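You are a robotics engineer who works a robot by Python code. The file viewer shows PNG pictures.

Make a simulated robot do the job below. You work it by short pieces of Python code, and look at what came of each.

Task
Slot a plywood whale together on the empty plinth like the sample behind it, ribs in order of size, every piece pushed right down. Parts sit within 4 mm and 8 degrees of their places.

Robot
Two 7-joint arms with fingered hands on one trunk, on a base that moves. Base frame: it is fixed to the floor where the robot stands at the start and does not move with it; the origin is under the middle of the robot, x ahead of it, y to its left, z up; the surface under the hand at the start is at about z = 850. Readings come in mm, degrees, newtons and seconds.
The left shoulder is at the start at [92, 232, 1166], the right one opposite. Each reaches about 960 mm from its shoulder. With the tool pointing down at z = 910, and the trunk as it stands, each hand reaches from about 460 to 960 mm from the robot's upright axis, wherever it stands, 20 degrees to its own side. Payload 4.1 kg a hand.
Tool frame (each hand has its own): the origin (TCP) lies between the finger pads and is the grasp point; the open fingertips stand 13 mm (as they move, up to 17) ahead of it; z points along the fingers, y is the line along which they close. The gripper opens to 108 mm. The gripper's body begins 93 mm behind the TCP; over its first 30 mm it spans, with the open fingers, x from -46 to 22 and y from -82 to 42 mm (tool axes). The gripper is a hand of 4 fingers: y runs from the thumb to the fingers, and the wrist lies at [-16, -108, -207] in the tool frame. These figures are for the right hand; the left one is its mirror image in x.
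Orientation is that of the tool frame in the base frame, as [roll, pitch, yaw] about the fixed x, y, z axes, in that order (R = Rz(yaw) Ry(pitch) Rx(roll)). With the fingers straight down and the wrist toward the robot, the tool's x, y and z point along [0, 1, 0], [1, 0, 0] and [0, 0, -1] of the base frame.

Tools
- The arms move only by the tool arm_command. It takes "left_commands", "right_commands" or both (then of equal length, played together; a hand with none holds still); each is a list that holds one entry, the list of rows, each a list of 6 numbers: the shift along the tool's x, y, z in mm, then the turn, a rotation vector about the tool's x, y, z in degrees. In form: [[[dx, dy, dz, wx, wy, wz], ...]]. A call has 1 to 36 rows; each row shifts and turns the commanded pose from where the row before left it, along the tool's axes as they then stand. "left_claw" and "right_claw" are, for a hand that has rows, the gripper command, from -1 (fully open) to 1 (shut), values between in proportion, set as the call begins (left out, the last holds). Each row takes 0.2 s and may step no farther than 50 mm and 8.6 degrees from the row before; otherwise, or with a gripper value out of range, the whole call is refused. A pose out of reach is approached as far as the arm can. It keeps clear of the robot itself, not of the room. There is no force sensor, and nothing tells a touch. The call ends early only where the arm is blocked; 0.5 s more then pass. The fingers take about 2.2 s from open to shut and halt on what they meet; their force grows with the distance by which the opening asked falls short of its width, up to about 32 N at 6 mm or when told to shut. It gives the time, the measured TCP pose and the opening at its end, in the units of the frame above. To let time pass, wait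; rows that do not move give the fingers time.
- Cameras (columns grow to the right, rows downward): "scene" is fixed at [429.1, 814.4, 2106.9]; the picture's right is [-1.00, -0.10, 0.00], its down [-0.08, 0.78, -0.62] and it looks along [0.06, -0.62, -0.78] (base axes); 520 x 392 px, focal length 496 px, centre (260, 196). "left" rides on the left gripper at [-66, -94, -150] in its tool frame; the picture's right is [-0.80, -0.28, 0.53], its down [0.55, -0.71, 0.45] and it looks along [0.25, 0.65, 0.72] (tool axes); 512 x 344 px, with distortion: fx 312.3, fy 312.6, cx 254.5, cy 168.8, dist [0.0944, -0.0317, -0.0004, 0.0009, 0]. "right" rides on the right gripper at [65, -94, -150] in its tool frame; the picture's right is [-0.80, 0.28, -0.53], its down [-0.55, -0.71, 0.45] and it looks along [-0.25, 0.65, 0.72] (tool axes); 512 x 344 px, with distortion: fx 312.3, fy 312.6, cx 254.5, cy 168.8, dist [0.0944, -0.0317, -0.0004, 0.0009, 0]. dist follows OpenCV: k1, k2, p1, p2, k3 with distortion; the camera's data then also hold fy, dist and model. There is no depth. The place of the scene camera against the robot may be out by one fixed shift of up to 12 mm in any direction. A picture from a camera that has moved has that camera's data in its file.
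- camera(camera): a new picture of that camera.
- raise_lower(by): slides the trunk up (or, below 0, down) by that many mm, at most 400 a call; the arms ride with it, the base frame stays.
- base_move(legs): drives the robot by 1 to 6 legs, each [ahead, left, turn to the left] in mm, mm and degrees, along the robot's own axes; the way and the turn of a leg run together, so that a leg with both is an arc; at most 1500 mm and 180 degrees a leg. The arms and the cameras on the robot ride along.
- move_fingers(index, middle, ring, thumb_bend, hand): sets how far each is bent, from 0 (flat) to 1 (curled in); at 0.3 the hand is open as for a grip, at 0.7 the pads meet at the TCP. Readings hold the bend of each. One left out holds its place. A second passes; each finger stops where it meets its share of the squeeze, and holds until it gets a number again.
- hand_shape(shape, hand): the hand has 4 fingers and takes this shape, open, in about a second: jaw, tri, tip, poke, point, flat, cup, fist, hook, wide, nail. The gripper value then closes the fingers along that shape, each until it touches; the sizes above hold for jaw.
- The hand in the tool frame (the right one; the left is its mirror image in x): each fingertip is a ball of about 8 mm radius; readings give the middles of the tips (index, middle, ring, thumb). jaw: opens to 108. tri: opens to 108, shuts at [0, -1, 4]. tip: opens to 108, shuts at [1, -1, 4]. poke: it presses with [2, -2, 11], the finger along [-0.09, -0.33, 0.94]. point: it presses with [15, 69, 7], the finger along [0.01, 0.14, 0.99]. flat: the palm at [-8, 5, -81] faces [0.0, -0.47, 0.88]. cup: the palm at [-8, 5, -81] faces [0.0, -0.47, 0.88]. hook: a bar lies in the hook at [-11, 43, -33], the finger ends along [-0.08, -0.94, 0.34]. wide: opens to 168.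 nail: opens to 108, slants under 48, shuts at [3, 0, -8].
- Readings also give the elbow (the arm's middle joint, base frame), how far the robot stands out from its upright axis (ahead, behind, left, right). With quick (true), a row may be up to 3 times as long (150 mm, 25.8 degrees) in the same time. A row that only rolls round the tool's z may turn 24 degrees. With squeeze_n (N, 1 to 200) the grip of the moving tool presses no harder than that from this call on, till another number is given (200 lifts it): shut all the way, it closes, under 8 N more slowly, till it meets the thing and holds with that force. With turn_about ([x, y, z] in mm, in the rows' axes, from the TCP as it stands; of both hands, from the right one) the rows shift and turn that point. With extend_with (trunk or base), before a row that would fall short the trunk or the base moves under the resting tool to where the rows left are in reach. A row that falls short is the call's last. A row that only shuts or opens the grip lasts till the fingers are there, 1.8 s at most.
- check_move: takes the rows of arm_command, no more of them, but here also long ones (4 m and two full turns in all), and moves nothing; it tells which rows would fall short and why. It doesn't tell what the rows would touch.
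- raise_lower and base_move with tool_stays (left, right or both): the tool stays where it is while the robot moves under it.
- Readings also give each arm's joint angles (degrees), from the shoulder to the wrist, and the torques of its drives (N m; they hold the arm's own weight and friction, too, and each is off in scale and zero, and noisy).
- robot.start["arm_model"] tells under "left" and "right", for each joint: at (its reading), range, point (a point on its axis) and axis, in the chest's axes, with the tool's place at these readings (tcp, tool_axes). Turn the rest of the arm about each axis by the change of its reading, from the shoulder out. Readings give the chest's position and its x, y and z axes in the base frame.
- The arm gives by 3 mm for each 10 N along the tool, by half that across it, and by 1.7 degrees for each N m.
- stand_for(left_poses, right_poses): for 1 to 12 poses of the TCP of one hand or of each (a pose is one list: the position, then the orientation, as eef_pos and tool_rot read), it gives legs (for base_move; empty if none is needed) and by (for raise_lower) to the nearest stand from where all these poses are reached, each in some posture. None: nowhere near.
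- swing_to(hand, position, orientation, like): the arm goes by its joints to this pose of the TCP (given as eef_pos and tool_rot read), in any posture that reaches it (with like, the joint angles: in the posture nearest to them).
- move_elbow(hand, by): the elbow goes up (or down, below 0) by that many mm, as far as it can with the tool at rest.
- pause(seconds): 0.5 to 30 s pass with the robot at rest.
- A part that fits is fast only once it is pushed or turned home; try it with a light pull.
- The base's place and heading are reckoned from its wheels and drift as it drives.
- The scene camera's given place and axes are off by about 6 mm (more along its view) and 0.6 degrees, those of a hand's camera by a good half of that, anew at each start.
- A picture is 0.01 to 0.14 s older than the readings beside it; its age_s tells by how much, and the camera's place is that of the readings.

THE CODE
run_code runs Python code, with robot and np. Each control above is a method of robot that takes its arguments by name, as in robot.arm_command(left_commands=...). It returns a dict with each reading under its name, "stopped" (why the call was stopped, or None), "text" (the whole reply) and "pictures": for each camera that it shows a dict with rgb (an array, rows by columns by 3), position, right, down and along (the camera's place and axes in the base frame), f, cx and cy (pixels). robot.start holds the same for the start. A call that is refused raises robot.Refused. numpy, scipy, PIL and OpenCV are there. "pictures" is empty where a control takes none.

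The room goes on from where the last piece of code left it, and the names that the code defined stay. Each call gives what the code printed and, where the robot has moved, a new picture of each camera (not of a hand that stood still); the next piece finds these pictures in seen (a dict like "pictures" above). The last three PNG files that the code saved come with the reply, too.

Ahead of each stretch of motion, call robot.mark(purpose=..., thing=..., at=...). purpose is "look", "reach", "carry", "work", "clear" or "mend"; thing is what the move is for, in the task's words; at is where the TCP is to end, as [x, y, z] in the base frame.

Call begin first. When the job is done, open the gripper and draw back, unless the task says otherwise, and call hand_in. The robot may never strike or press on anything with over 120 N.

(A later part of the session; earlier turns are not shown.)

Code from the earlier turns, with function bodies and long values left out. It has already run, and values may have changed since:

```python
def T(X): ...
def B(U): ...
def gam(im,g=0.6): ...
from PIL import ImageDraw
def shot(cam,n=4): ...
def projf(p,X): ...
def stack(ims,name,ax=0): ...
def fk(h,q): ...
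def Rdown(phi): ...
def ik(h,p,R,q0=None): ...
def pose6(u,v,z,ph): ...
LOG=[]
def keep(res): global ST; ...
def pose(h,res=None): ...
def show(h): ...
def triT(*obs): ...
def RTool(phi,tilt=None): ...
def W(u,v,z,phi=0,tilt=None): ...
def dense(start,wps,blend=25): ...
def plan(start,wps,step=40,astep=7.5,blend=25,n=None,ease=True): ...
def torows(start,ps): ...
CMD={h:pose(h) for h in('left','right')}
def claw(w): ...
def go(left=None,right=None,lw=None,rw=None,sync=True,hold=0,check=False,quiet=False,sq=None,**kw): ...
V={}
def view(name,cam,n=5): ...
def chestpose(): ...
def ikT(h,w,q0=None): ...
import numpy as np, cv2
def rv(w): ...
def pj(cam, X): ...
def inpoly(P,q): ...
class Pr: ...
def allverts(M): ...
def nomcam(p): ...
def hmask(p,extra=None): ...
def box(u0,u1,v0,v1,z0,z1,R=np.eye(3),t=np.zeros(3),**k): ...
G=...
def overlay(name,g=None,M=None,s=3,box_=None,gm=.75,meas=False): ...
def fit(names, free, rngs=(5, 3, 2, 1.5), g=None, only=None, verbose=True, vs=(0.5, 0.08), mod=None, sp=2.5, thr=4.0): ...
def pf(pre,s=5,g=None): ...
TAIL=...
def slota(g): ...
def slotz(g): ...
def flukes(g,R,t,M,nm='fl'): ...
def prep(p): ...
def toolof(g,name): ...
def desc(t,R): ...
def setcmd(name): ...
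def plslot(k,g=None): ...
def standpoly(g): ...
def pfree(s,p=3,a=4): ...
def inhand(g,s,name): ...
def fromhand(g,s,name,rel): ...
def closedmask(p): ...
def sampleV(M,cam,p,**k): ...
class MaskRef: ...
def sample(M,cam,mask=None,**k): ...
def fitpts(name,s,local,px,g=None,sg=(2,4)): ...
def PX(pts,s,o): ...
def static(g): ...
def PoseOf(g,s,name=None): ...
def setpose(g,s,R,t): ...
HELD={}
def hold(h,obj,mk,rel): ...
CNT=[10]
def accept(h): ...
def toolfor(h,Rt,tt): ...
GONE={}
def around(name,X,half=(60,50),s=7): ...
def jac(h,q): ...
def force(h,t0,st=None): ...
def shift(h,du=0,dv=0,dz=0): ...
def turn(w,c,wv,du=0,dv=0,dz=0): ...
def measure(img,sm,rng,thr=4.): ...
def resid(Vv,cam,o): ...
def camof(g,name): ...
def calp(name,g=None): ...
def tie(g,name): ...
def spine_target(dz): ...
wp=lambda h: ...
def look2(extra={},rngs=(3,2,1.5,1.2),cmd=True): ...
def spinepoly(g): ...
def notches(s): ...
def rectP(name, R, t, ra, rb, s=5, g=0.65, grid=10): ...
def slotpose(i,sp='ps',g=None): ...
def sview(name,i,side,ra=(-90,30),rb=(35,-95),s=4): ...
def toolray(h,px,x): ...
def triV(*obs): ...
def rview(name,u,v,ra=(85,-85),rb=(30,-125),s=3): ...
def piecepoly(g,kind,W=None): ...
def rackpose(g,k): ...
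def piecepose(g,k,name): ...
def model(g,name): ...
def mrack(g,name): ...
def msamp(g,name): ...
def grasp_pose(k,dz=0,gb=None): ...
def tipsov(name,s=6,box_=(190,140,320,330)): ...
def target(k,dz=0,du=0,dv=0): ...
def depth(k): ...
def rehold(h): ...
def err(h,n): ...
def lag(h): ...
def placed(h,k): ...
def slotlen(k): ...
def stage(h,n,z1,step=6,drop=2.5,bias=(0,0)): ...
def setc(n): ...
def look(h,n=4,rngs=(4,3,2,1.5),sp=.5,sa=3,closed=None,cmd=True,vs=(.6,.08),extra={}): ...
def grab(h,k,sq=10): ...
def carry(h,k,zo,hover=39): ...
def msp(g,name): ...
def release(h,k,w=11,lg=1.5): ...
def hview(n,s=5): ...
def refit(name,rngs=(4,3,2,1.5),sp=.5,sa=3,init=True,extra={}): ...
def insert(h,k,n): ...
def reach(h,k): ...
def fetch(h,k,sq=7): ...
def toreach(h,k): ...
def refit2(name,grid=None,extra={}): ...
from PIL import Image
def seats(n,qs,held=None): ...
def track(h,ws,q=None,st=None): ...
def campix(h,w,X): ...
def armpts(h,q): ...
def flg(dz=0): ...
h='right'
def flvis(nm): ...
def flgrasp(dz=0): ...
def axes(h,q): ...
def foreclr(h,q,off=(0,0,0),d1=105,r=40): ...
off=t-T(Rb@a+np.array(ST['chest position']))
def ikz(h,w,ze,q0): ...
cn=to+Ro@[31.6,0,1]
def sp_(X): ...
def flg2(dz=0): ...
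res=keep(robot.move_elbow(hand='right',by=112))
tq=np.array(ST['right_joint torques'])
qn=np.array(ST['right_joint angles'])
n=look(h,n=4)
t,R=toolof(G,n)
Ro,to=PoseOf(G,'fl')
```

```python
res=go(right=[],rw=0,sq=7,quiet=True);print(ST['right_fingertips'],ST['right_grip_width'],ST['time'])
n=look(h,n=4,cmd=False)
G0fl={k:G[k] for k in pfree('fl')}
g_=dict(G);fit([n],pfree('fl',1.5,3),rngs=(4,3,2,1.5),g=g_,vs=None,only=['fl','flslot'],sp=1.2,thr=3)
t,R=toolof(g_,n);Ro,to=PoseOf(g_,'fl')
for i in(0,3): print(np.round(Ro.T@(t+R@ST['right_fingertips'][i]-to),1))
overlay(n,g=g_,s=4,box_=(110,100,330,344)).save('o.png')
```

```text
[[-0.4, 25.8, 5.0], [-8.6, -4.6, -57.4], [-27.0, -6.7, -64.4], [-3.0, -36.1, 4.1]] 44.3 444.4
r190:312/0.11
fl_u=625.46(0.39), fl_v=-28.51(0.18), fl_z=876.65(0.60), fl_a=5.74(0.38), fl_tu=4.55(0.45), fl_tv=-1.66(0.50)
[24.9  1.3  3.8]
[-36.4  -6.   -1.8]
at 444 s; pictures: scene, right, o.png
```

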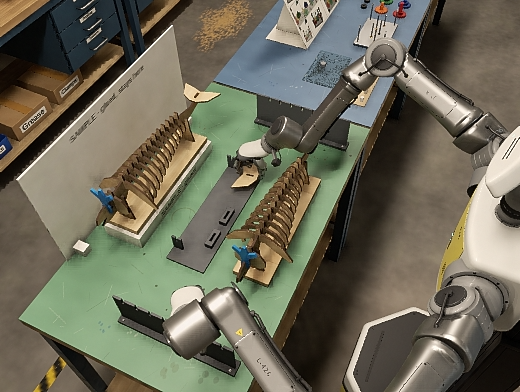

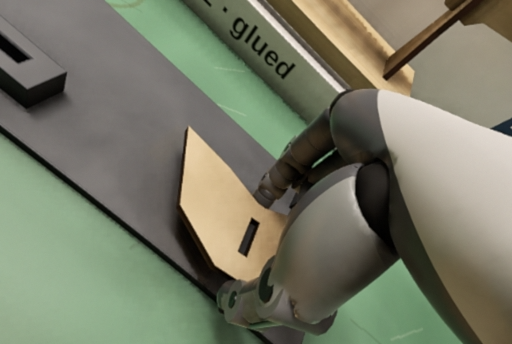

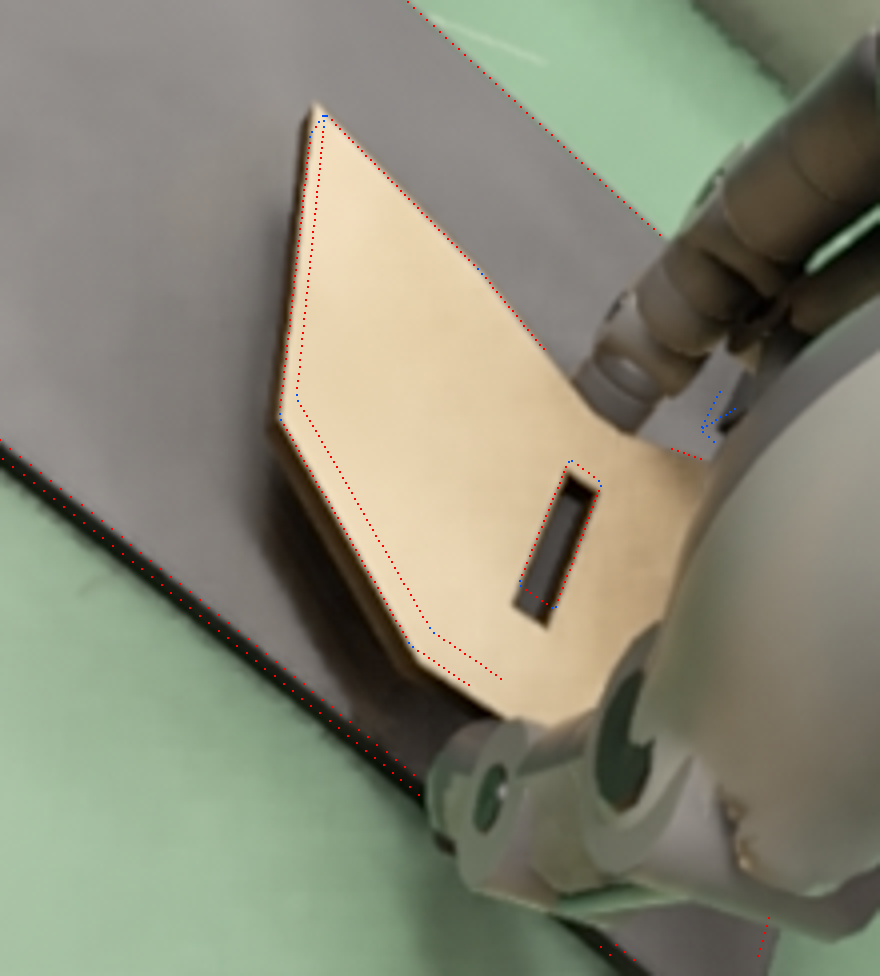

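```python
def flfit(name,s,base,sp=2,sa=3,offs=None,show=True):
    # multi-start fit of the flukes pose s in view name; base = dict of start params
    p=V[name];out=[]
    def m1(g,nm):
        R,t=PoseOf(g,s);M={};flukes(g,R,t,M);return M
    def qual(g):
        M=m1(g,name);cm=camof(g,name);sm=sample(M,cm,p['mask'],sp=1.2);o=measure(p['img'],sm,1.5,3)
        return (np.abs(resid(allverts(M),cm,o))<.5).sum()/max(1,sm['U'].sum())
    ks=list(pfree(s));fr={k:(base[k],v) for k,v in pfree(s,sp,sa).items()}
    for d in offs or [(a,b,0,0,0,0) for a in(0,-2.5,2.5,-5) for b in(0,-2,2)]:
        g=dict(G);g.update({k:base[k]+x for k,x in zip(ks,d)})
        fit([name],fr,rngs=(3,2,1.5,1.2),vs=None,verbose=False,sp=1.5,thr=3,g=g,mod=m1);out.append((qual(g),{k:g[k] for k in ks}))
    out.sort(key=lambda x:-x[0])
    if show:
        for q,d in out[:3]: print(round(q,2),np.round(list(d.values()),1))
    return out[0]
q,d=flfit(n,'fl',G0fl,sp=3,sa=1.5);g_=dict(G);g_.update(d)
t,R=toolof(g_,n);Ro,to=PoseOf(g_,'fl')
for i in(0,3): print(np.round(Ro.T@(t+R@ST['right_fingertips'][i]-to),1))
overlay(n,g=g_,s=4,box_=(110,100,330,344)).save('o.png')
```

```text
0.98 [621.5 -28.  879.    7.4  -0.   -0.2]
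0.72 [622.3 -25.4 879.1   7.2   0.9  -0.7]
0.72 [621.8 -28.3 878.3   6.1  -0.3  -1.5]
[29.  -0.4 -0.7]
[-32.7  -5.9  -1.1]
at 444 s; pictures: o.png
```

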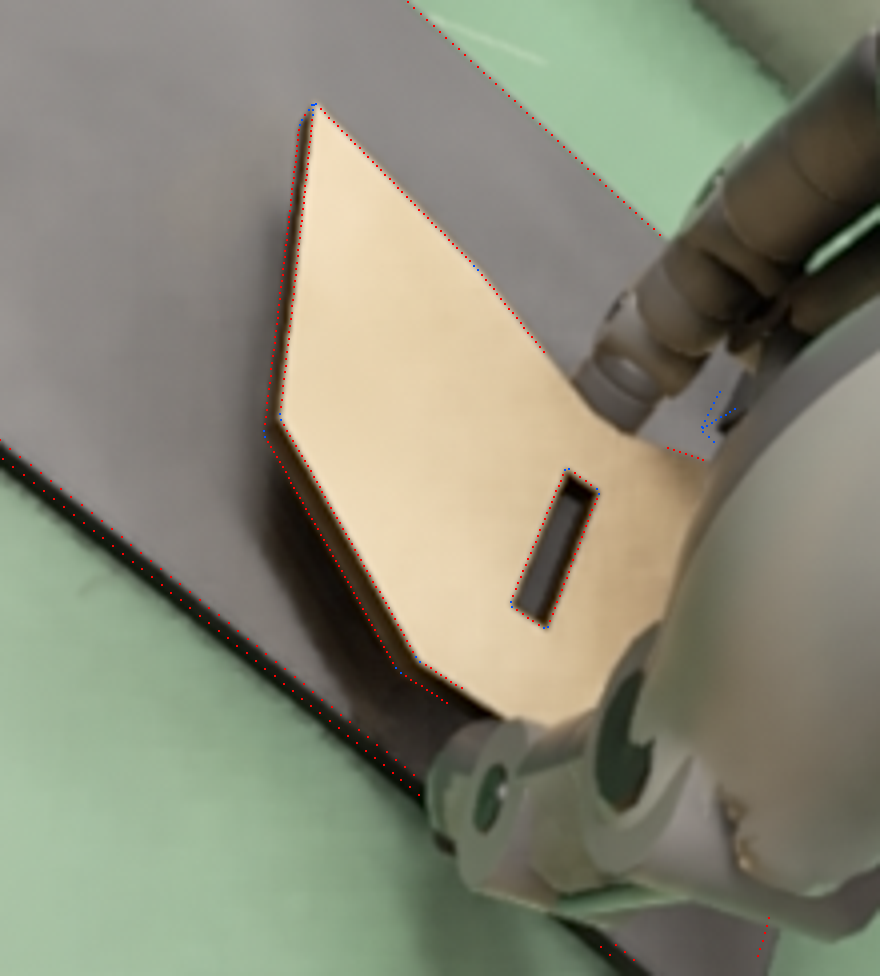

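```python
def ftarget(dz=0,du=0,dv=0):
    R,t=PoseOf(G,'ps');return rv([0,0,G['ps_a']-90]),R@[0,FA[0],50.3+2.9]+t+[du,dv,dz]
FA=[-265.3]
setc(n);t,R=toolof(G,n);Ro,to=PoseOf(g_,'fl');hold(h,'fl','fl',(R.T@Ro,R.T@(to-t)))
HELD[h]['gp']=np.zeros(3)
Rt,tt=ftarget();print(np.round(tt,1))
ws=[toolfor(h,Ro,to+[0,0,40]),toolfor(h,Ro,np.r_[to[:2],1050]),toolfor(h,Rt,np.r_[tt[:2],1055]),toolfor(h,*ftarget(26))]
print(robot.check_move(right_commands=[torows(pose(h),plan(CMD[h],ws,blend=45))])['text'], len(plan(CMD[h],ws,blend=45)))
q=np.array(ST['right_joint angles'])
for i,w in enumerate(plan(CMD[h],ws,blend=45)):
    q,e,m=ikT(h,w,q)
    if i%3==0: print(np.round(T(w[0])),np.round(q),foreclr(h,q,0,92,33)[0])
```

```text
[ 465.2 -171.3  986.1]
every row is in reach
right fingertips at the last pose, as now bent (base frame): [[369.0, -347.0, 1009.0], [369.0, -314.0, 1070.0], [352.0, -306.0, 1078.0], [384.0, -287.0, 1010.0]] 19
[625. -29. 901.] [ 73.  48. -75.  96.  50. -61.  63.] 9.6
[ 625.  -29. 1011.] [ 86.  52. -79.  97.  63. -63.  62.] 117.9
[ 591.  -59. 1055.] [ 98.  57. -89. 105.  66. -72.  86.] 158.7
[ 555.  -92. 1056.] [ 107.   58. -100.  111.   71.  -81.  109.] 170.2
[ 518. -126. 1057.] [ 115.   58. -109.  114.   82.  -87.  129.] 186.0
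[ 481. -159. 1056.] [ 122.   57. -117.  115.   95.  -91.  146.] 197.6
[ 464. -174. 1016.] [ 120.   56. -119.  116.   98.  -91.  157.] 166.3
at 444 s; pictures: scene
```

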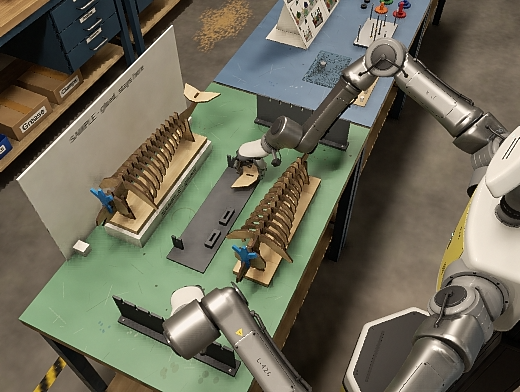

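```python
robot.mark(purpose='carry',thing='flukes',at=toolfor(h,*ftarget())[0].tolist())
go(right=ws,blend=45,step=36,astep=7,quiet=True)
print(ST['right_fingertips'],ST['right_joint angles'],np.round(T(pose(h)[0])-T(CMD[h][0]),1))
def flook(nn=5):
    CNT[0]+=1;name='r'+str(CNT[0]);p=prep(view(name,'right',nn));p['ov']=dict(GONE);p['rgb']=p['img']
    s='H'+name;p['ov']['fl']=s;p['held']='fl';fromhand(G,s,name,HELD['right']['rel'])
    oth=[k for k in model(G,name) if not k.startswith('fl')]
    fit([name],{},rngs=(3,2,1.5),vs=(.8,.1),verbose=False,only=oth)
    fromhand(G,s,name,HELD['right']['rel'])
    q,d=flfit(name,s,{k:G[k] for k in pfree(s)},sp=1,sa=3,offs=[(0,0,0,0,0,0),(0,0,0,0,3,0),(0,0,0,0,-3,0),(0,2,0,0,0,0),(0,-2,0,0,0,0),(2,0,0,0,0,0),(-2,0,0,0,0,0)],show=False)
    G.update(d);HELD['right']['new']=inhand(G,s,name);HELD['right']['q']=q
    R,t=PoseOf(G,s);Rt,tt=ftarget();print(name,'q %.2f'%q,'err u,v,z',np.round(t-tt,2).tolist(),'yaw %.1f tu %.1f tv %.1f'%(G[s+'_a']-(G['ps_a']-90),G[s+'_tu'],G[s+'_tv']),'in hand',np.round(HELD['right']['new'][1],1).tolist(),[round(G[name+'_%d'%i],2) for i in range(6)])
    return name
n=flook()
overlay(n,s=2.5).save('o.png')
```

```text
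[[0.3, 26.0, 4.0], [-8.9, -2.2, -63.1], [-28.2, -5.3, -70.7], [-3.0, -36.1, 4.1]] [125.0, 52.7, -126.3, 115.8, 100.5, -84.9, 156.3] [ 1.7  0.6 -2.8]
r191 q 0.97 err u,v,z [0.43, 1.15, 24.3] yaw 3.2 tu -0.9 tv 0.6 in hand [0.5, -3.8, 3.6] [np.float64(-0.57), np.float64(0.1), np.float64(0.62), np.float64(-0.02), np.float64(-0.01), np.float64(-0.02)]
at 450 s; pictures: scene, right, o.png
```

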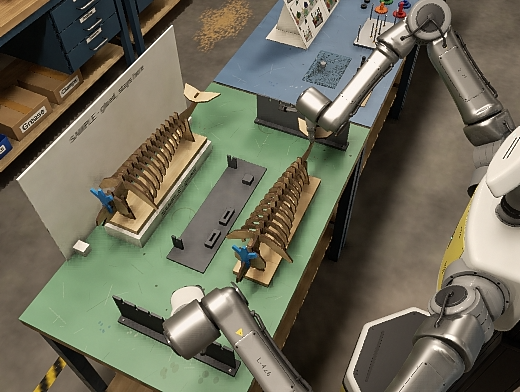

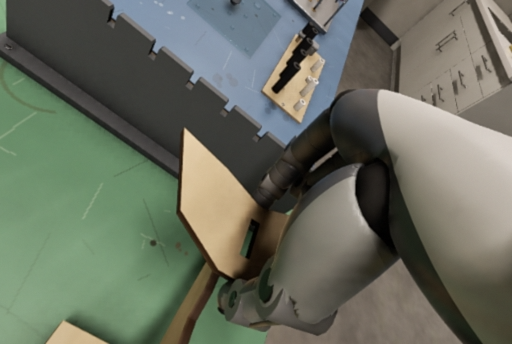

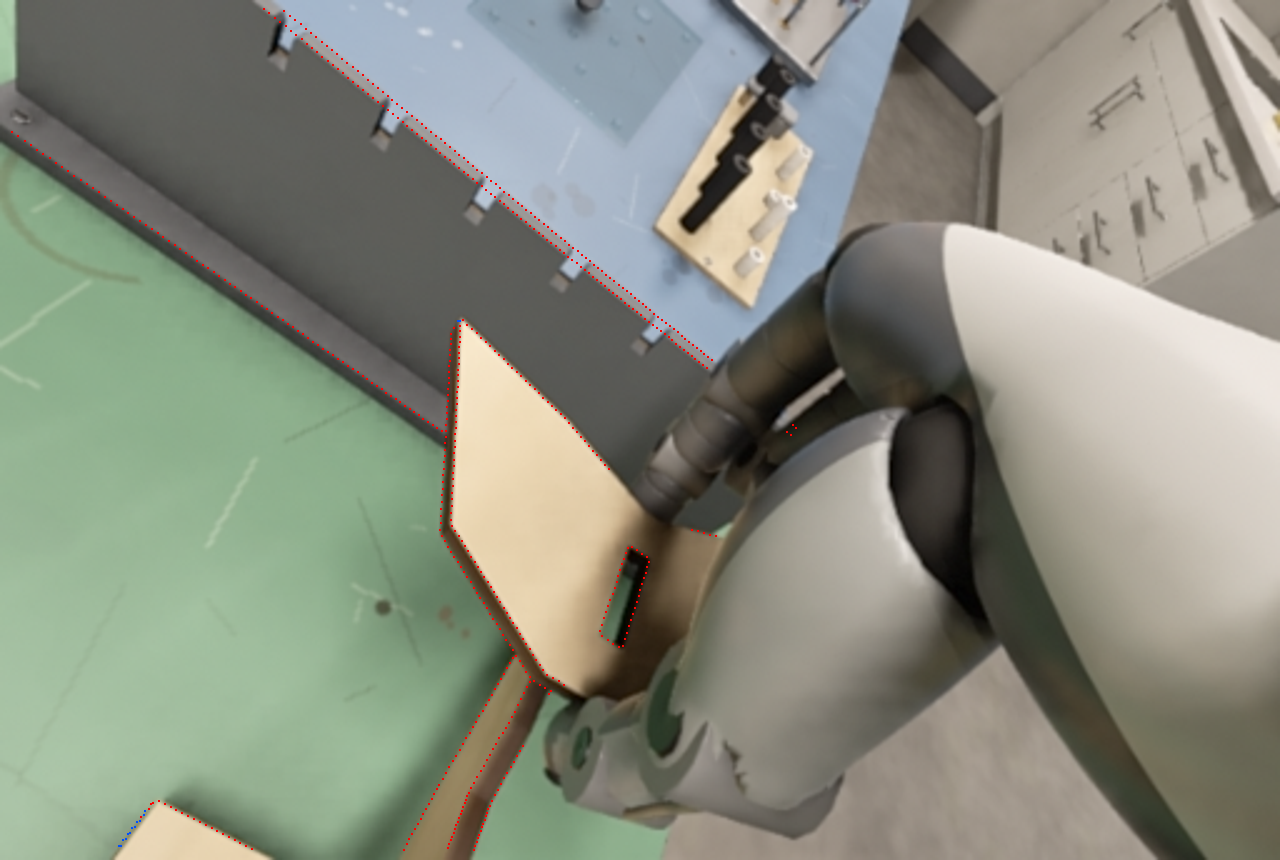

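```python
Rp,tp=PoseOf(G,'ps');Xt=Rp@[0,-265,58]+tp
c=[]
for nm in V:
    p=V[nm]
    if p['cam']=='scene' or 'tn' not in p or p.get('ov',{}).get('sn')!='ps': continue
    cm=camof(G,nm);uv=pj(cm,Xt);d=np.linalg.norm(cm[0]-Xt)
    if np.isfinite(uv).all() and 15<uv[0]<497 and 15<uv[1]<330 and not p['mask'][int(uv[1]),int(uv[0])] and d<370: c.append((nm,round(d),np.round(uv).tolist()))
print(c)
overlay(n,s=6,box_=(140,200,320,344)).save('o.png')
```

```text
[('l66', 308, [269.0, 139.0]), ('l67', 298, [247.0, 138.0]), ('l68', 293, [244.0, 132.0]), ('l69', 285, [235.0, 124.0]), ('l70', 338, [259.0, 142.0]), ('r79', 265, [51.0, 140.0]), ('r80', 214, [54.0, 71.0]), ('r81', 244, [47.0, 116.0]), ('l98', 354, [280.0, 120.0]), ('l99', 341, [245.0, 118.0]), ('l100', 336, [242.0, 112.0]), ('l101', 330, [234.0, 106.0]), ('l106', 364, [238.0, 102.0]), ('l107', 355, [229.0, 94.0]), ('l108', 350, [224.0, 89.0]), ('r184', 358, [129.0, 68.0]), ('r191', 206, [232.0, 248.0])]
at 450 s; pictures: o.png
```

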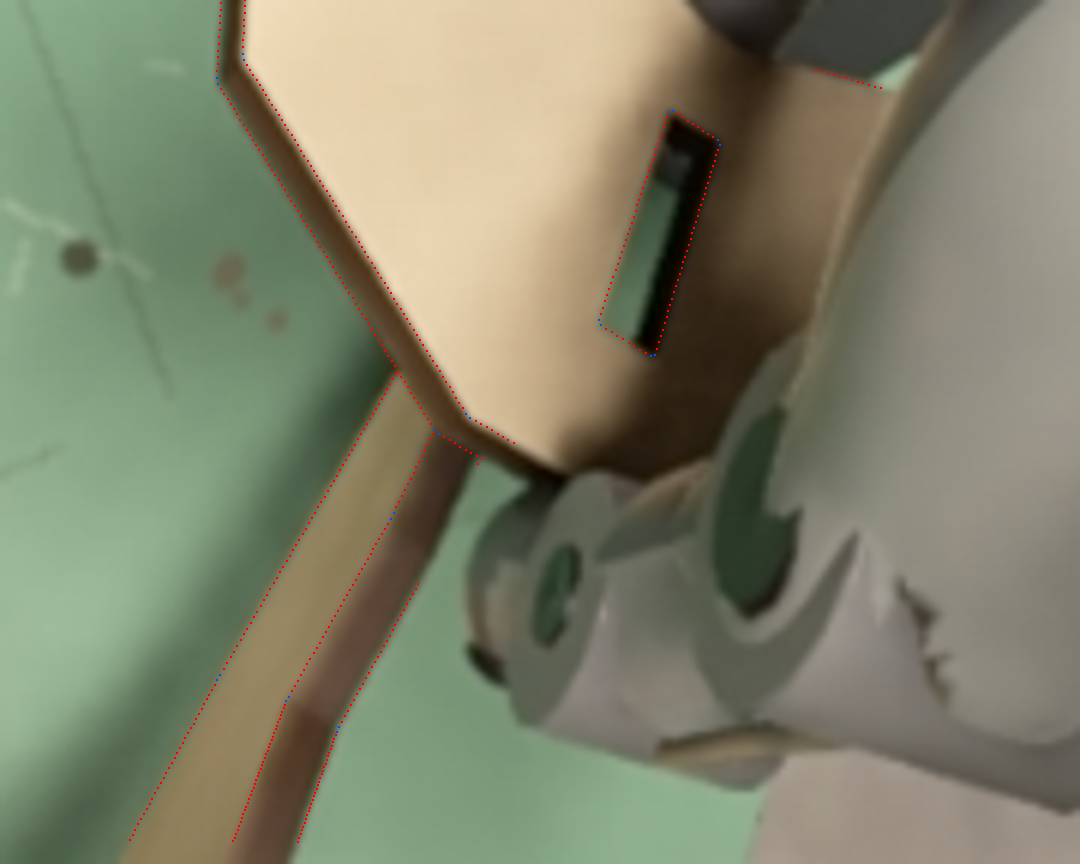

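```python
TT=[(i,round(G['sq_T%da'%i],1),round(G['sq_T%db'%i],1)) for i in range(len(TAIL))];print(TT)
g2=dict(G);ii=[i for i,a,b in TT if a<-235 and b>45]
fr={}
for i in ii: fr['sq_T%da'%i]=1.5;fr['sq_T%db'%i]=1
fit(['r79','r80','r81','r184','l69','l68'],fr,rngs=(2,1.5,1.2),vs=None,g=g2,only=['sn'],sp=1,thr=3)
Is=[]
for nm in ['r79','r80','r81','r184']:
    c=pj(camof(G,nm),Xt);x0=int(max(0,c[0]-35));y0=int(c[1]-40);Is.append(np.asarray(overlay(nm,g=g2,s=7,box_=(x0,y0,x0+70,y0+80))))
Image.fromarray(np.vstack([np.hstack(Is[:2]),np.hstack(Is[2:])])).save('o.png')
```

```text
[(0, np.float64(-222.7), np.float64(42.9)), (1, np.float64(-239.8), np.float64(48.7)), (2, np.float64(-253.6), np.float64(50.3)), (3, np.float64(-254.2), np.float64(60.8)), (4, np.float64(-276.3), np.float64(60.9)), (5, np.float64(-277.3), np.float64(50.3)), (6, np.float64(-287.1), np.float64(50.3)), (7, np.float64(-291.0), np.float64(48.7)), (8, np.float64(-276.0), np.float64(33.0)), (9, np.float64(-228.4), np.float64(18.2)), (10, np.float64(-197.1), np.float64(12.5)), (11, np.float64(-191.6), np.float64(3.4))]
r79:260/0.12 r80:326/0.14 r81:272/0.13 r184:238/0.25 l69:531/0.14 l68:540/0.10
sq_T1a=-239.87(0.87), sq_T1b=48.67(0.21), sq_T2a=-252.57(0.37), sq_T2b=49.06(0.24), sq_T3a=-254.50(0.15), sq_T3b=60.94(0.14), sq_T4a=-275.69(0.16), sq_T4b=60.91(0.15), sq_T5a=-278.21(0.22), sq_T5b=48.91(0.27), sq_T6a=-287.24(1.44), sq_T6b=49.00(0.28), sq_T7a=-291.45(0.17), sq_T7b=48.51(0.31)
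at 450 s; pictures: o.png
```

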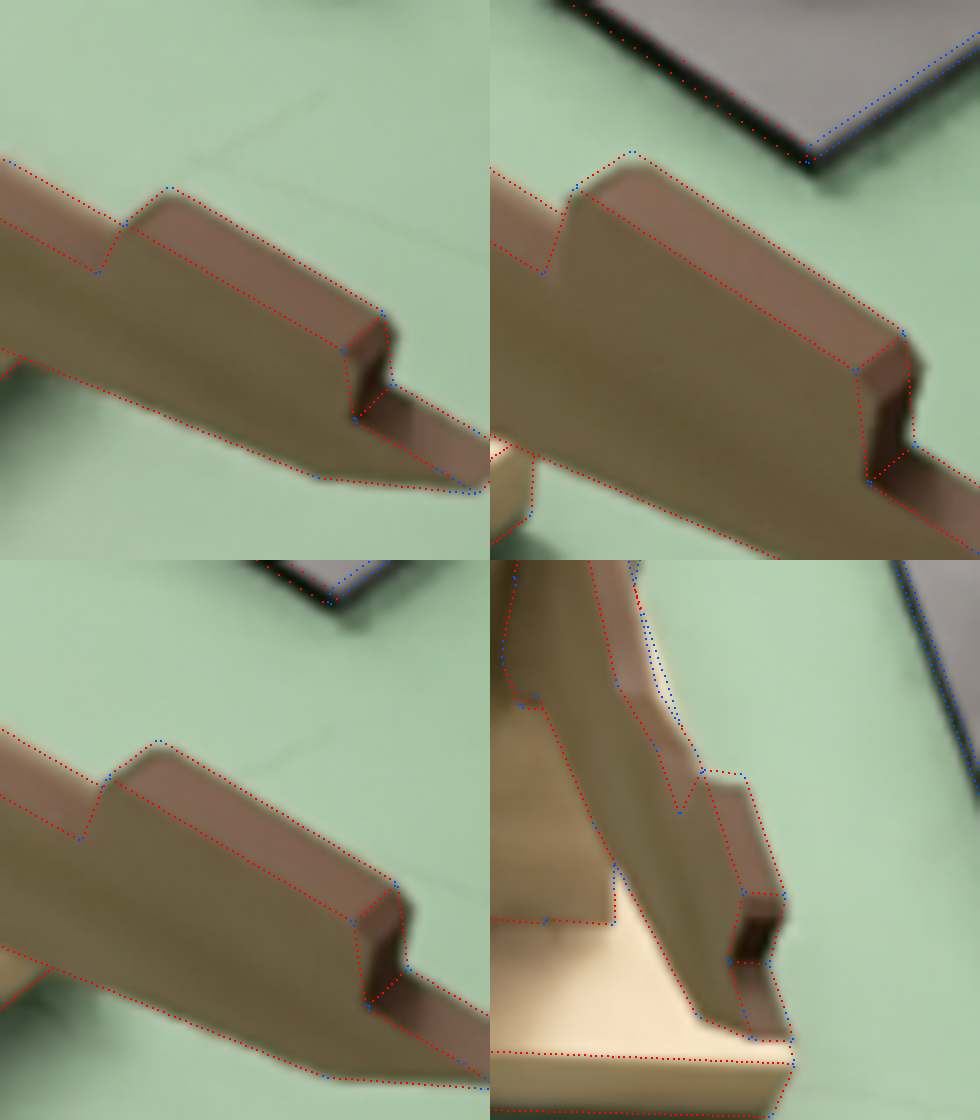

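```python
G.update({k:g2[k] for k in fr});FA[0]=-265.3
def ftarget(dz=0,du=0,dv=0):
    R,t=PoseOf(G,'ps');return rv([0,0,G['ps_a']-90]),R@[0,FA[0],49.0+2.9]+t+[du,dv,dz]
def fstage(n,z1,step=4,drop=2,bias=(0,0)):
    R,t=PoseOf(G,'H'+n);z0=t[2]-ftarget()[1][2];setc(n);HELD[h]['rel']=HELD[h]['new']
    tq=np.array(ST[h+'_joint torques'])
    go(right=[toolfor(h,*ftarget(z0-drop,*bias)),toolfor(h,*ftarget(z1,*bias))],step=step,blend=1,quiet=True)
    F=force(h,tq);n=flook();print('  F',F,'lag',np.round(toolof(G,n)[0]-T(CMD[h][0]),1),ST['right_fingertips'][0],ST['right_fingertips'][3]);return n
robot.mark(purpose='work',thing='flukes',at=toolfor(h,*ftarget())[0].tolist())
n=fstage(n,15,drop=5)
def slotview(n,s=12):
    R,t=PoseOf(G,'H'+n);cm=camof(G,n);c=pj(cm,t);b=(int(c[0]-40),int(c[1]-40),int(c[0]+40),int(c[1]+40))
    I=Image.fromarray(gam(V[n]['img'][b[1]:b[3],b[0]:b[2]],.5)).resize((80*s,80*s),Image.BICUBIC);d=ImageDraw.Draw(I)
    f=lambda X:[tuple(x) for x in (pj(cm,np.array(X))-b[:2]+.5)*s-.5]
    Rp,tp=PoseOf(G,'ps');sq=[(-1,-1),(1,-1),(1,1),(-1,1),(-1,-1)]
    d.line(f([Rp@[2.9*a,FA[0]+10*b_,61]+tp for a,b_ in sq]),fill='yellow')
    d.line(f([R@[12.3*a,3.25*b_,2.9]+t for a,b_ in sq]),fill='red');d.line(f([R@[12.3*a,3.25*b_,-2.9]+t for a,b_ in sq]),fill='cyan')
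    return I
slotview(n).save('o.png');overlay(n,s=2.5).save('o2.png')
```

```text
r192 q 0.96 err u,v,z [0.17, -0.1, 15.67] yaw 0.3 tu -0.3 tv 0.1 in hand [0.4, -3.8, 3.6] [np.float64(-0.07), np.float64(0.2), np.float64(-1.39), np.float64(0.02), np.float64(0.01), np.float64(-0.02)]
  F [ 0.4 -0.1 -0.5] lag [ 0.2 -0.1  0.6] [0.3, 26.0, 4.0] [-3.0, -36.1, 4.1]
at 451 s; pictures: scene, right, o.png, o2.png
```

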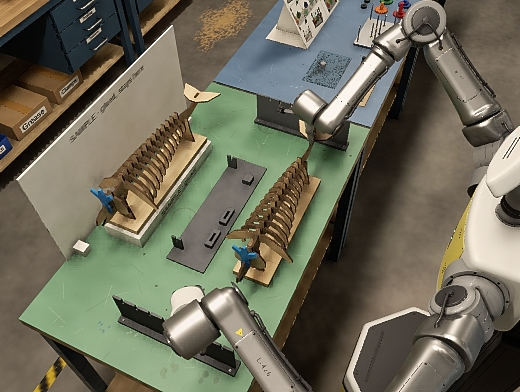

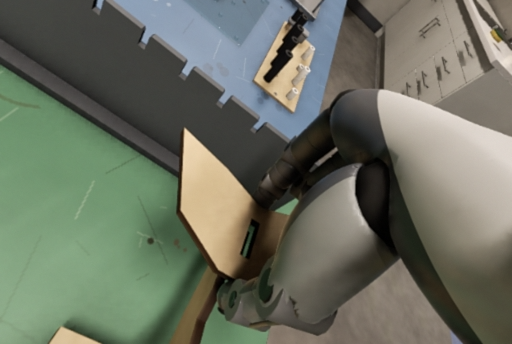

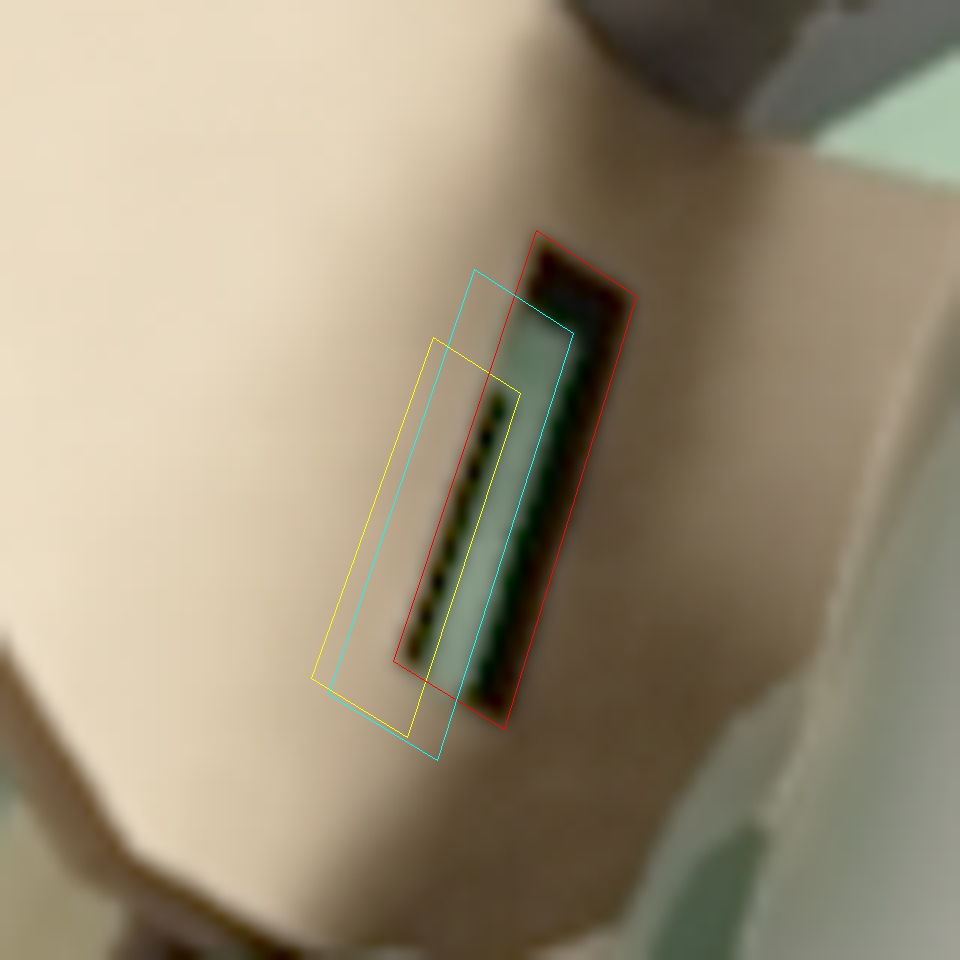

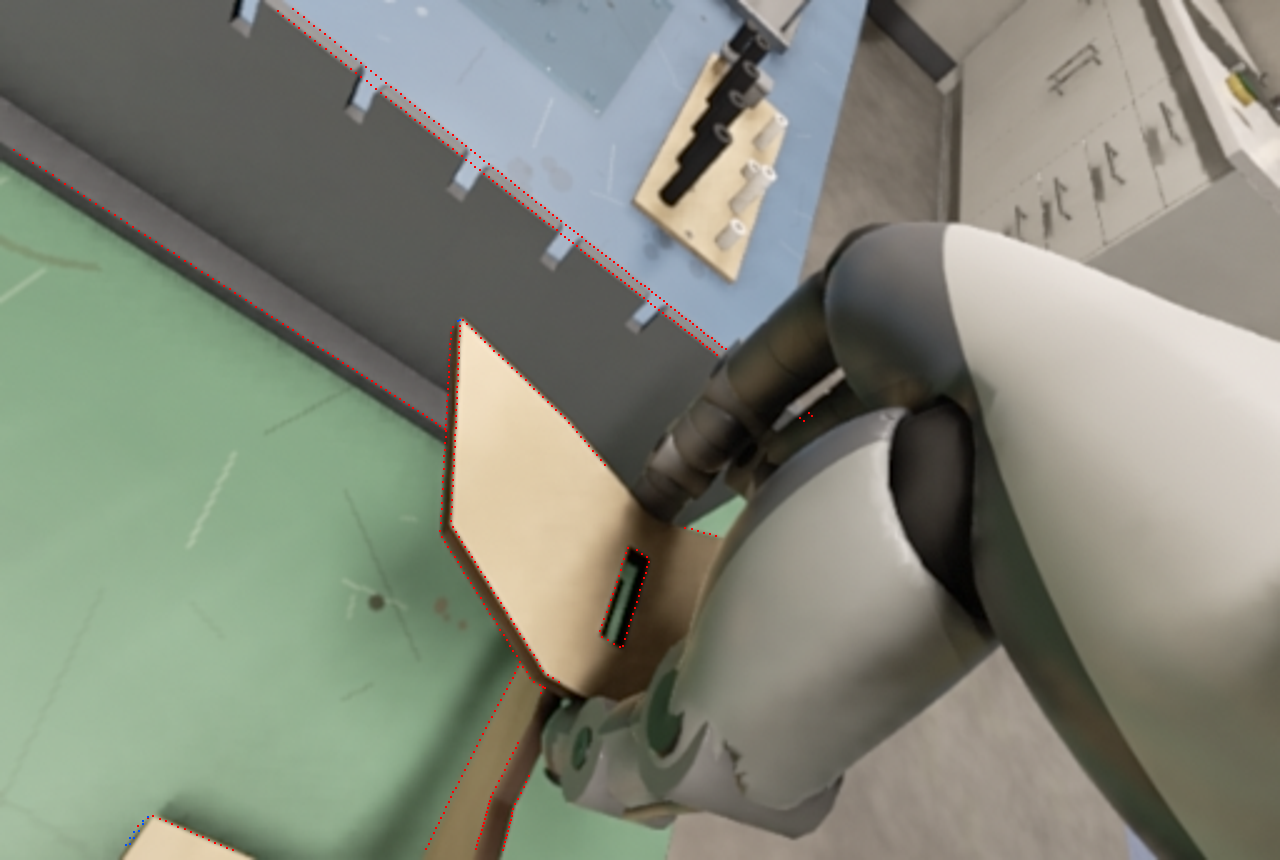

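```python
n=fstage(n,10.3,step=2.5,drop=1,bias=(.25,0))
slotview(n).save('o.png')
```

```text
r193 q 0.38 err u,v,z [-2.16, 0.71, 9.54] yaw -0.5 tu -4.0 tv -1.9 in hand [-0.8, -4.5, 3.6] [np.float64(0.12), np.float64(0.23), np.float64(-0.7), np.float64(-0.02), np.float64(-0.04), np.float64(-0.06)]
  F [ 0.2  0.3 -0.8] lag [-1.2 -0.  -0.8] [0.3, 26.0, 4.0] [-3.0, -36.1, 4.1]
at 452 s; pictures: scene, right, o.png
```

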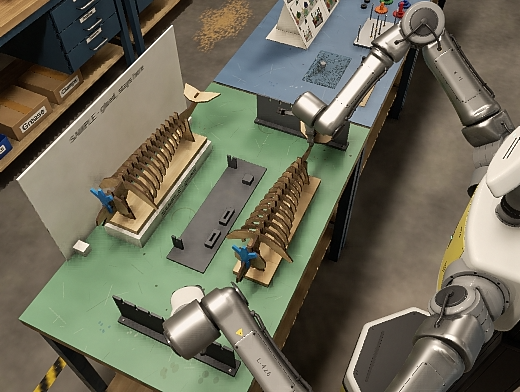

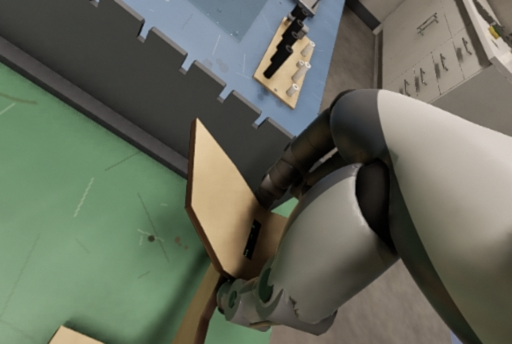

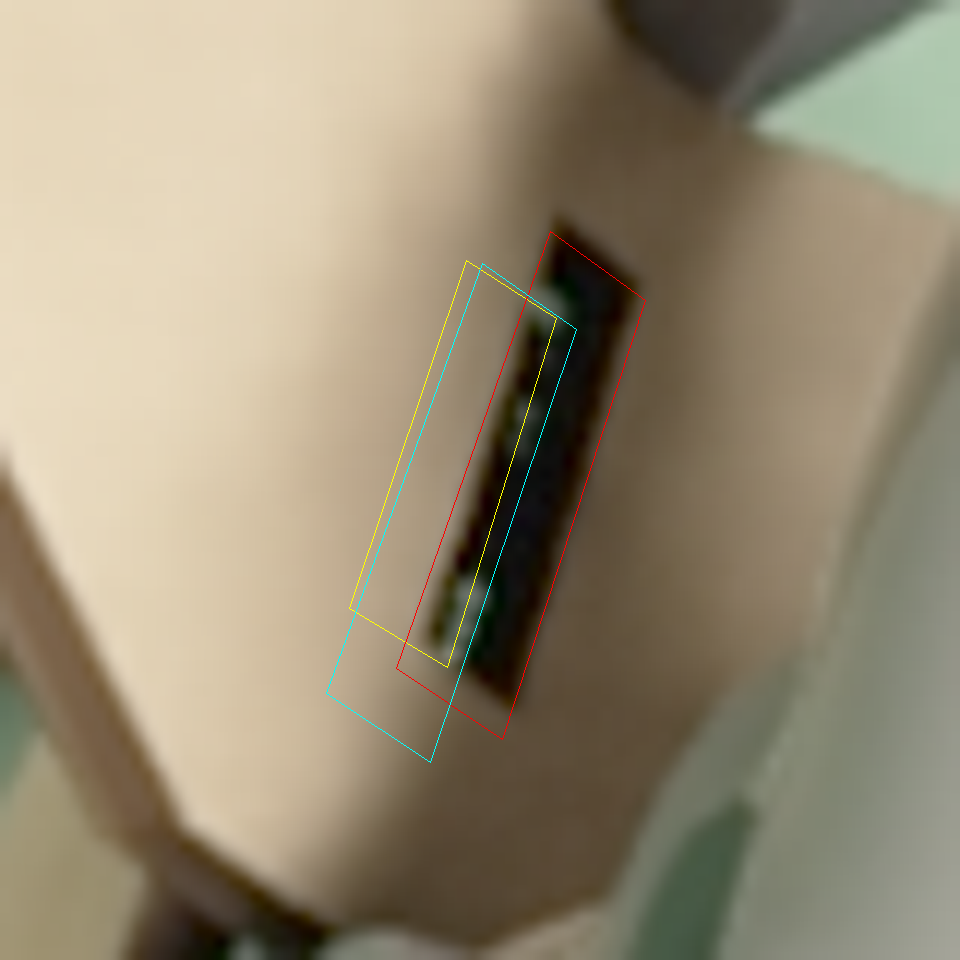

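```python
def frefit(name,rolls=(0,-5,-10,-15,-20,5,10)):
    s='H'+name;rel=HELD[h]['rel'];a=np.array(V[name]['st']['right_fingertips'][0]);b=np.array(V[name]['st']['right_fingertips'][3]);ax=(a-b)/np.linalg.norm(a-b);c=(a+b)/2
    best=None
    for r in rolls:
        Q=rv(ax*r);g=dict(G);fromhand(g,s,name,(Q@rel[0],Q@(rel[1]-c)+c))
        o=flfit(name,s,{k:g[k] for k in pfree(s)},sp=1,sa=4,offs=[(0,0,0,0,0,0),(0,1.5,0,0,0,0),(0,-1.5,0,0,0,0)],show=False)
        if best is None or o[0]>best[0]: best=o
    q,d=best;G.update(d);HELD['right']['new']=inhand(G,s,name);HELD['right']['q']=q
    R,t=PoseOf(G,s);Rt,tt=ftarget();print(name,'q %.2f'%q,'err u,v,z',np.round(t-tt,2).tolist(),'yaw %.1f tu %.1f tv %.1f'%(G[s+'_a']-(G['ps_a']-90),G[s+'_tu'],G[s+'_tv']),'in hand',np.round(HELD['right']['new'][1],1).tolist())
    Rp,tp=PoseOf(G,'ps');print('slot lower corners in tenon frame (u,v,z over top)',[np.round(Rp.T@(R@[12.3*a,3.25*b,-2.9]+t-tp)-[0,FA[0],61],1).tolist() for a in(-1,1) for b in(-1,1)])
frefit(n);slotview(n).save('o.png');overlay(n,s=4,box_=(140,100,320,344)).save('o2.png')
```

```text
r193 q 0.94 err u,v,z [-1.42, -0.03, 10.38] yaw 0.2 tu -11.7 tv 0.3 in hand [-0.1, -3.8, 2.7]
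slot lower corners in tenon frame (u,v,z over top) [[-4.0, 12.3, -2.2], [2.3, 12.3, -0.9], [-4.0, -12.3, -2.2], [2.4, -12.3, -0.9]]
at 452 s; pictures: o.png, o2.png
```

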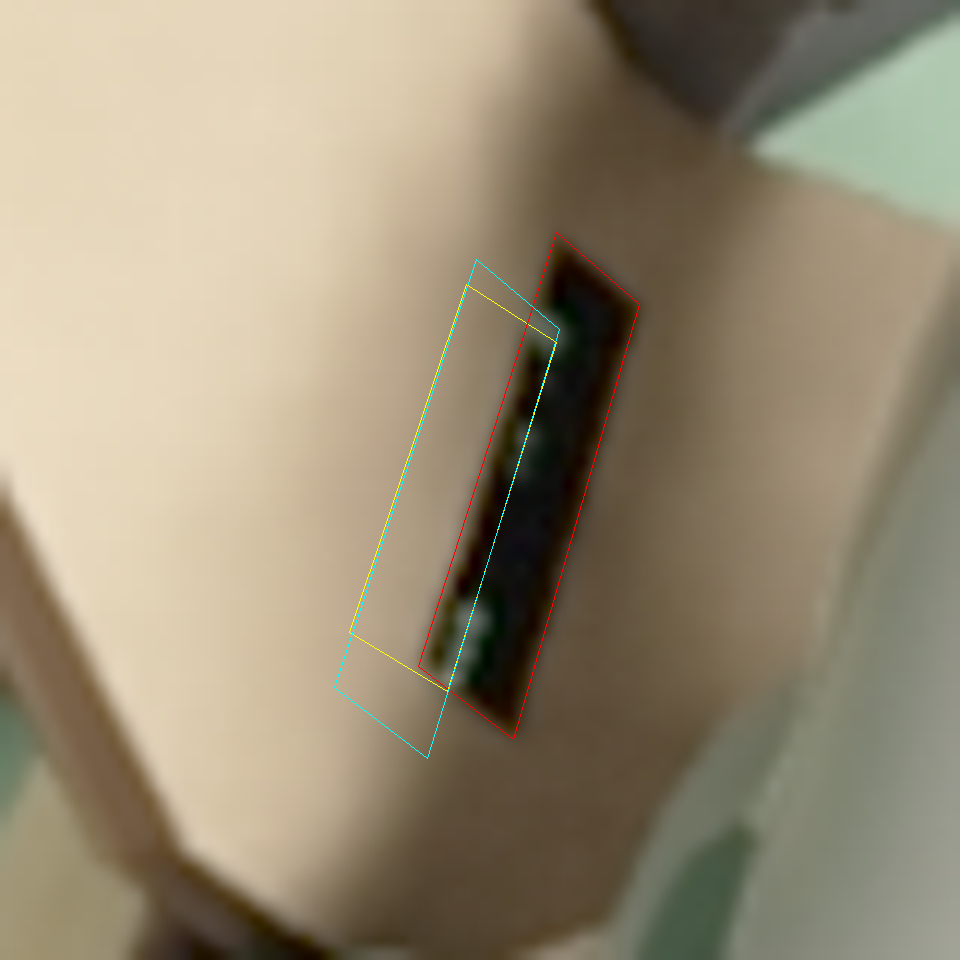

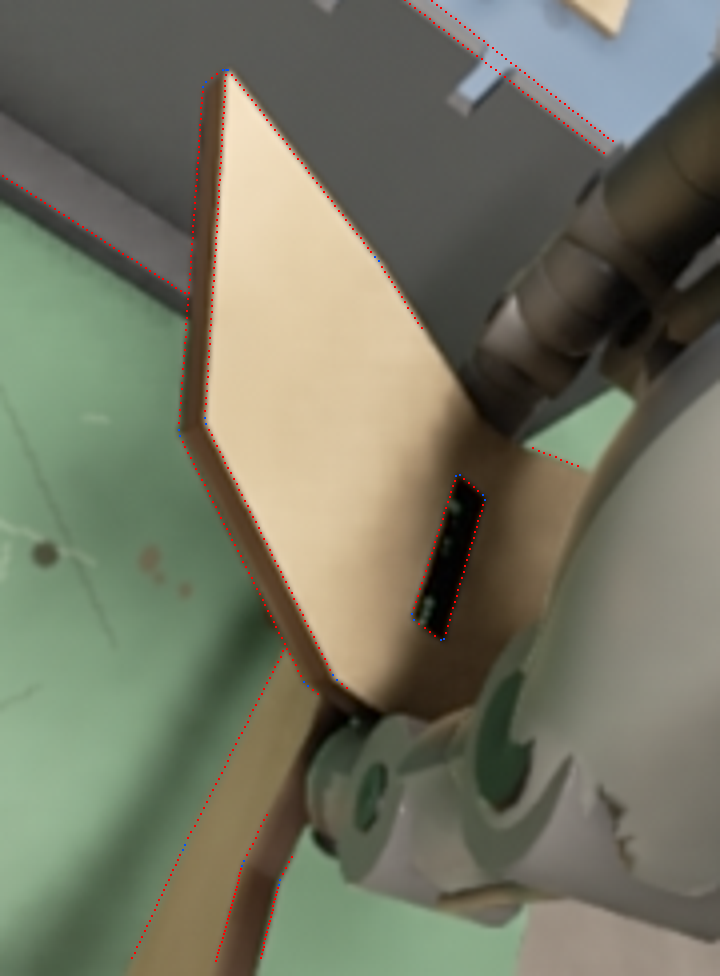

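```python
robot.mark(purpose='mend',thing='flukes',at=toolfor(h,*ftarget())[0].tolist())
setc(n);HELD[h]['rel']=HELD[h]['new'];tq=np.array(ST[h+'_joint torques'])
go(right=[shift(h,1.7,0,0),shift(h,1.7,0,-1.5)],step=1.7,blend=.2,quiet=True);F=force(h,tq)
n=flook();print(F,np.round(toolof(G,n)[0]-T(CMD[h][0]),1));frefit(n,(0,5,10,-5))
slotview(n,9).save('o.png');overlay(n,s=4,box_=(140,100,320,344)).save('o2.png')
```

```text
r194 q 0.30 err u,v,z [0.76, 0.05, 8.78] yaw 0.9 tu -10.0 tv -0.5 in hand [0.8, -4.2, 3.3] [np.float64(-1.49), np.float64(0.03), np.float64(-0.92), np.float64(-0.01), np.float64(0.0), np.float64(-0.03)]
[ 0.1 -0.3  1.3] [-0.4 -0.3  0.5]
r194 q 0.45 err u,v,z [0.25, 0.18, 7.98] yaw -2.4 tu -1.2 tv 1.6 in hand [0.3, -4.3, 4.1]
slot lower corners in tenon frame (u,v,z over top) [[-2.4, 12.7, -3.7], [4.1, 12.4, -3.6], [-3.4, -11.9, -4.4], [3.1, -12.2, -4.3]]
at 453 s; pictures: scene, o.png, o2.png
```

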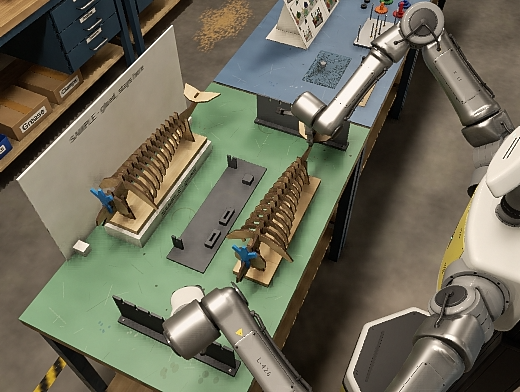

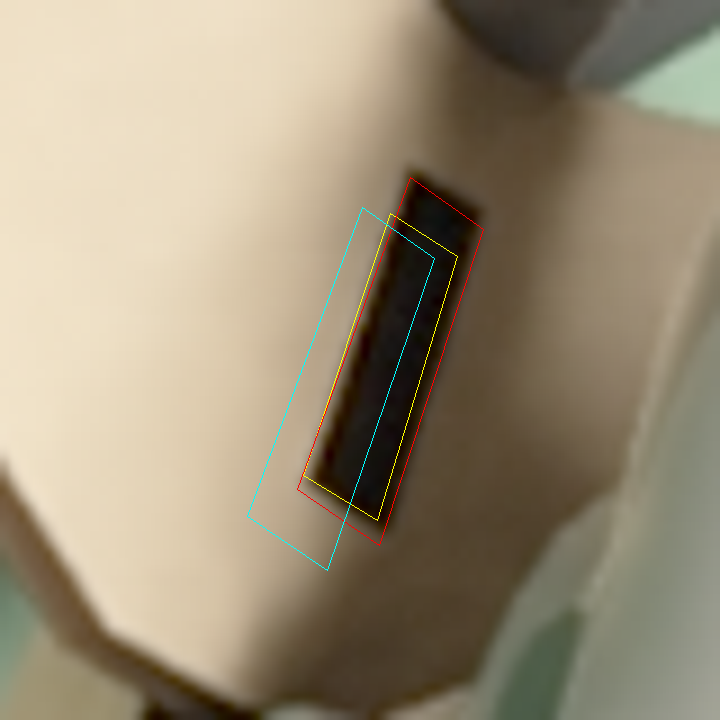

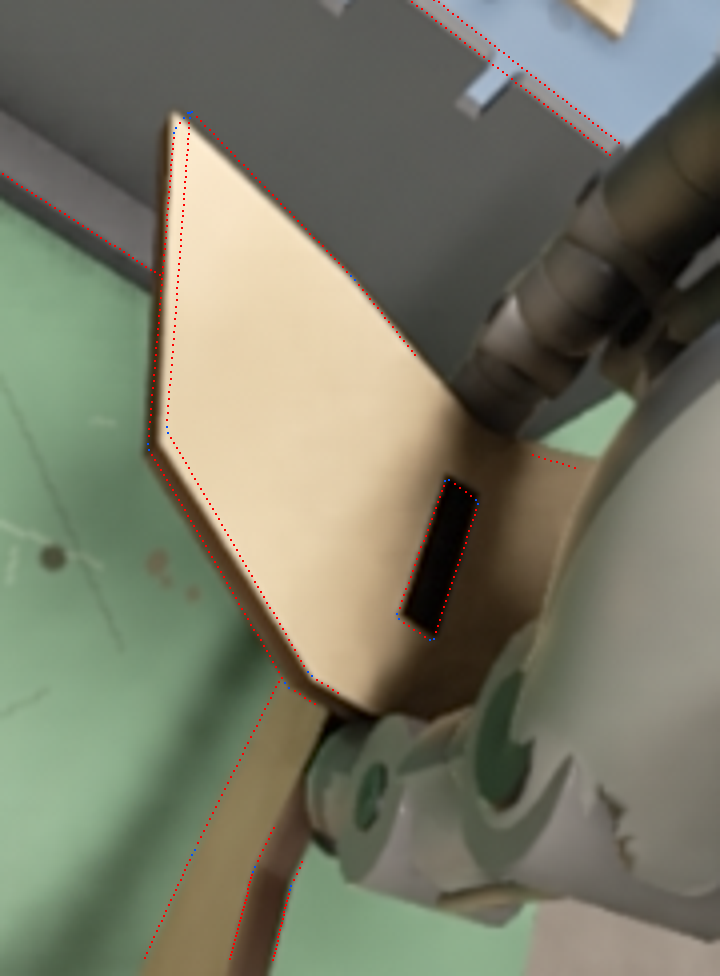

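```python
frefit(n,(12,14,16,18))
if HELD[h]['q']>.8:
    robot.mark(purpose='work',thing='flukes',at=toolfor(h,*ftarget())[0].tolist())
    setc(n);HELD[h]['rel']=HELD[h]['new'];tq=np.array(ST[h+'_joint torques'])
    R,t=PoseOf(G,'H'+n);z0=t[2]-ftarget()[1][2]
    go(right=[shift(h,0,0,-(z0-0.8))],step=2.5,quiet=True);F=force(h,tq)
    n=flook();print(F,np.round(toolof(G,n)[0]-T(CMD[h][0]),1),ST['right_fingertips']);frefit(n,(0,3,-3,6,-6))
slotview(n,9).save('o.png');overlay(n,s=4,box_=(140,100,320,344)).save('o2.png')
```

```text
r194 q 0.16 err u,v,z [0.73, -0.41, 9.01] yaw -0.4 tu -28.1 tv 1.0 in hand [0.8, -3.7, 3.1]
slot lower corners in tenon frame (u,v,z over top) [[-0.7, 11.9, -4.0], [5.0, 11.9, -1.0], [-0.8, -12.6, -4.3], [4.9, -12.7, -1.3]]
at 453 s; pictures: o.png, o2.png
```

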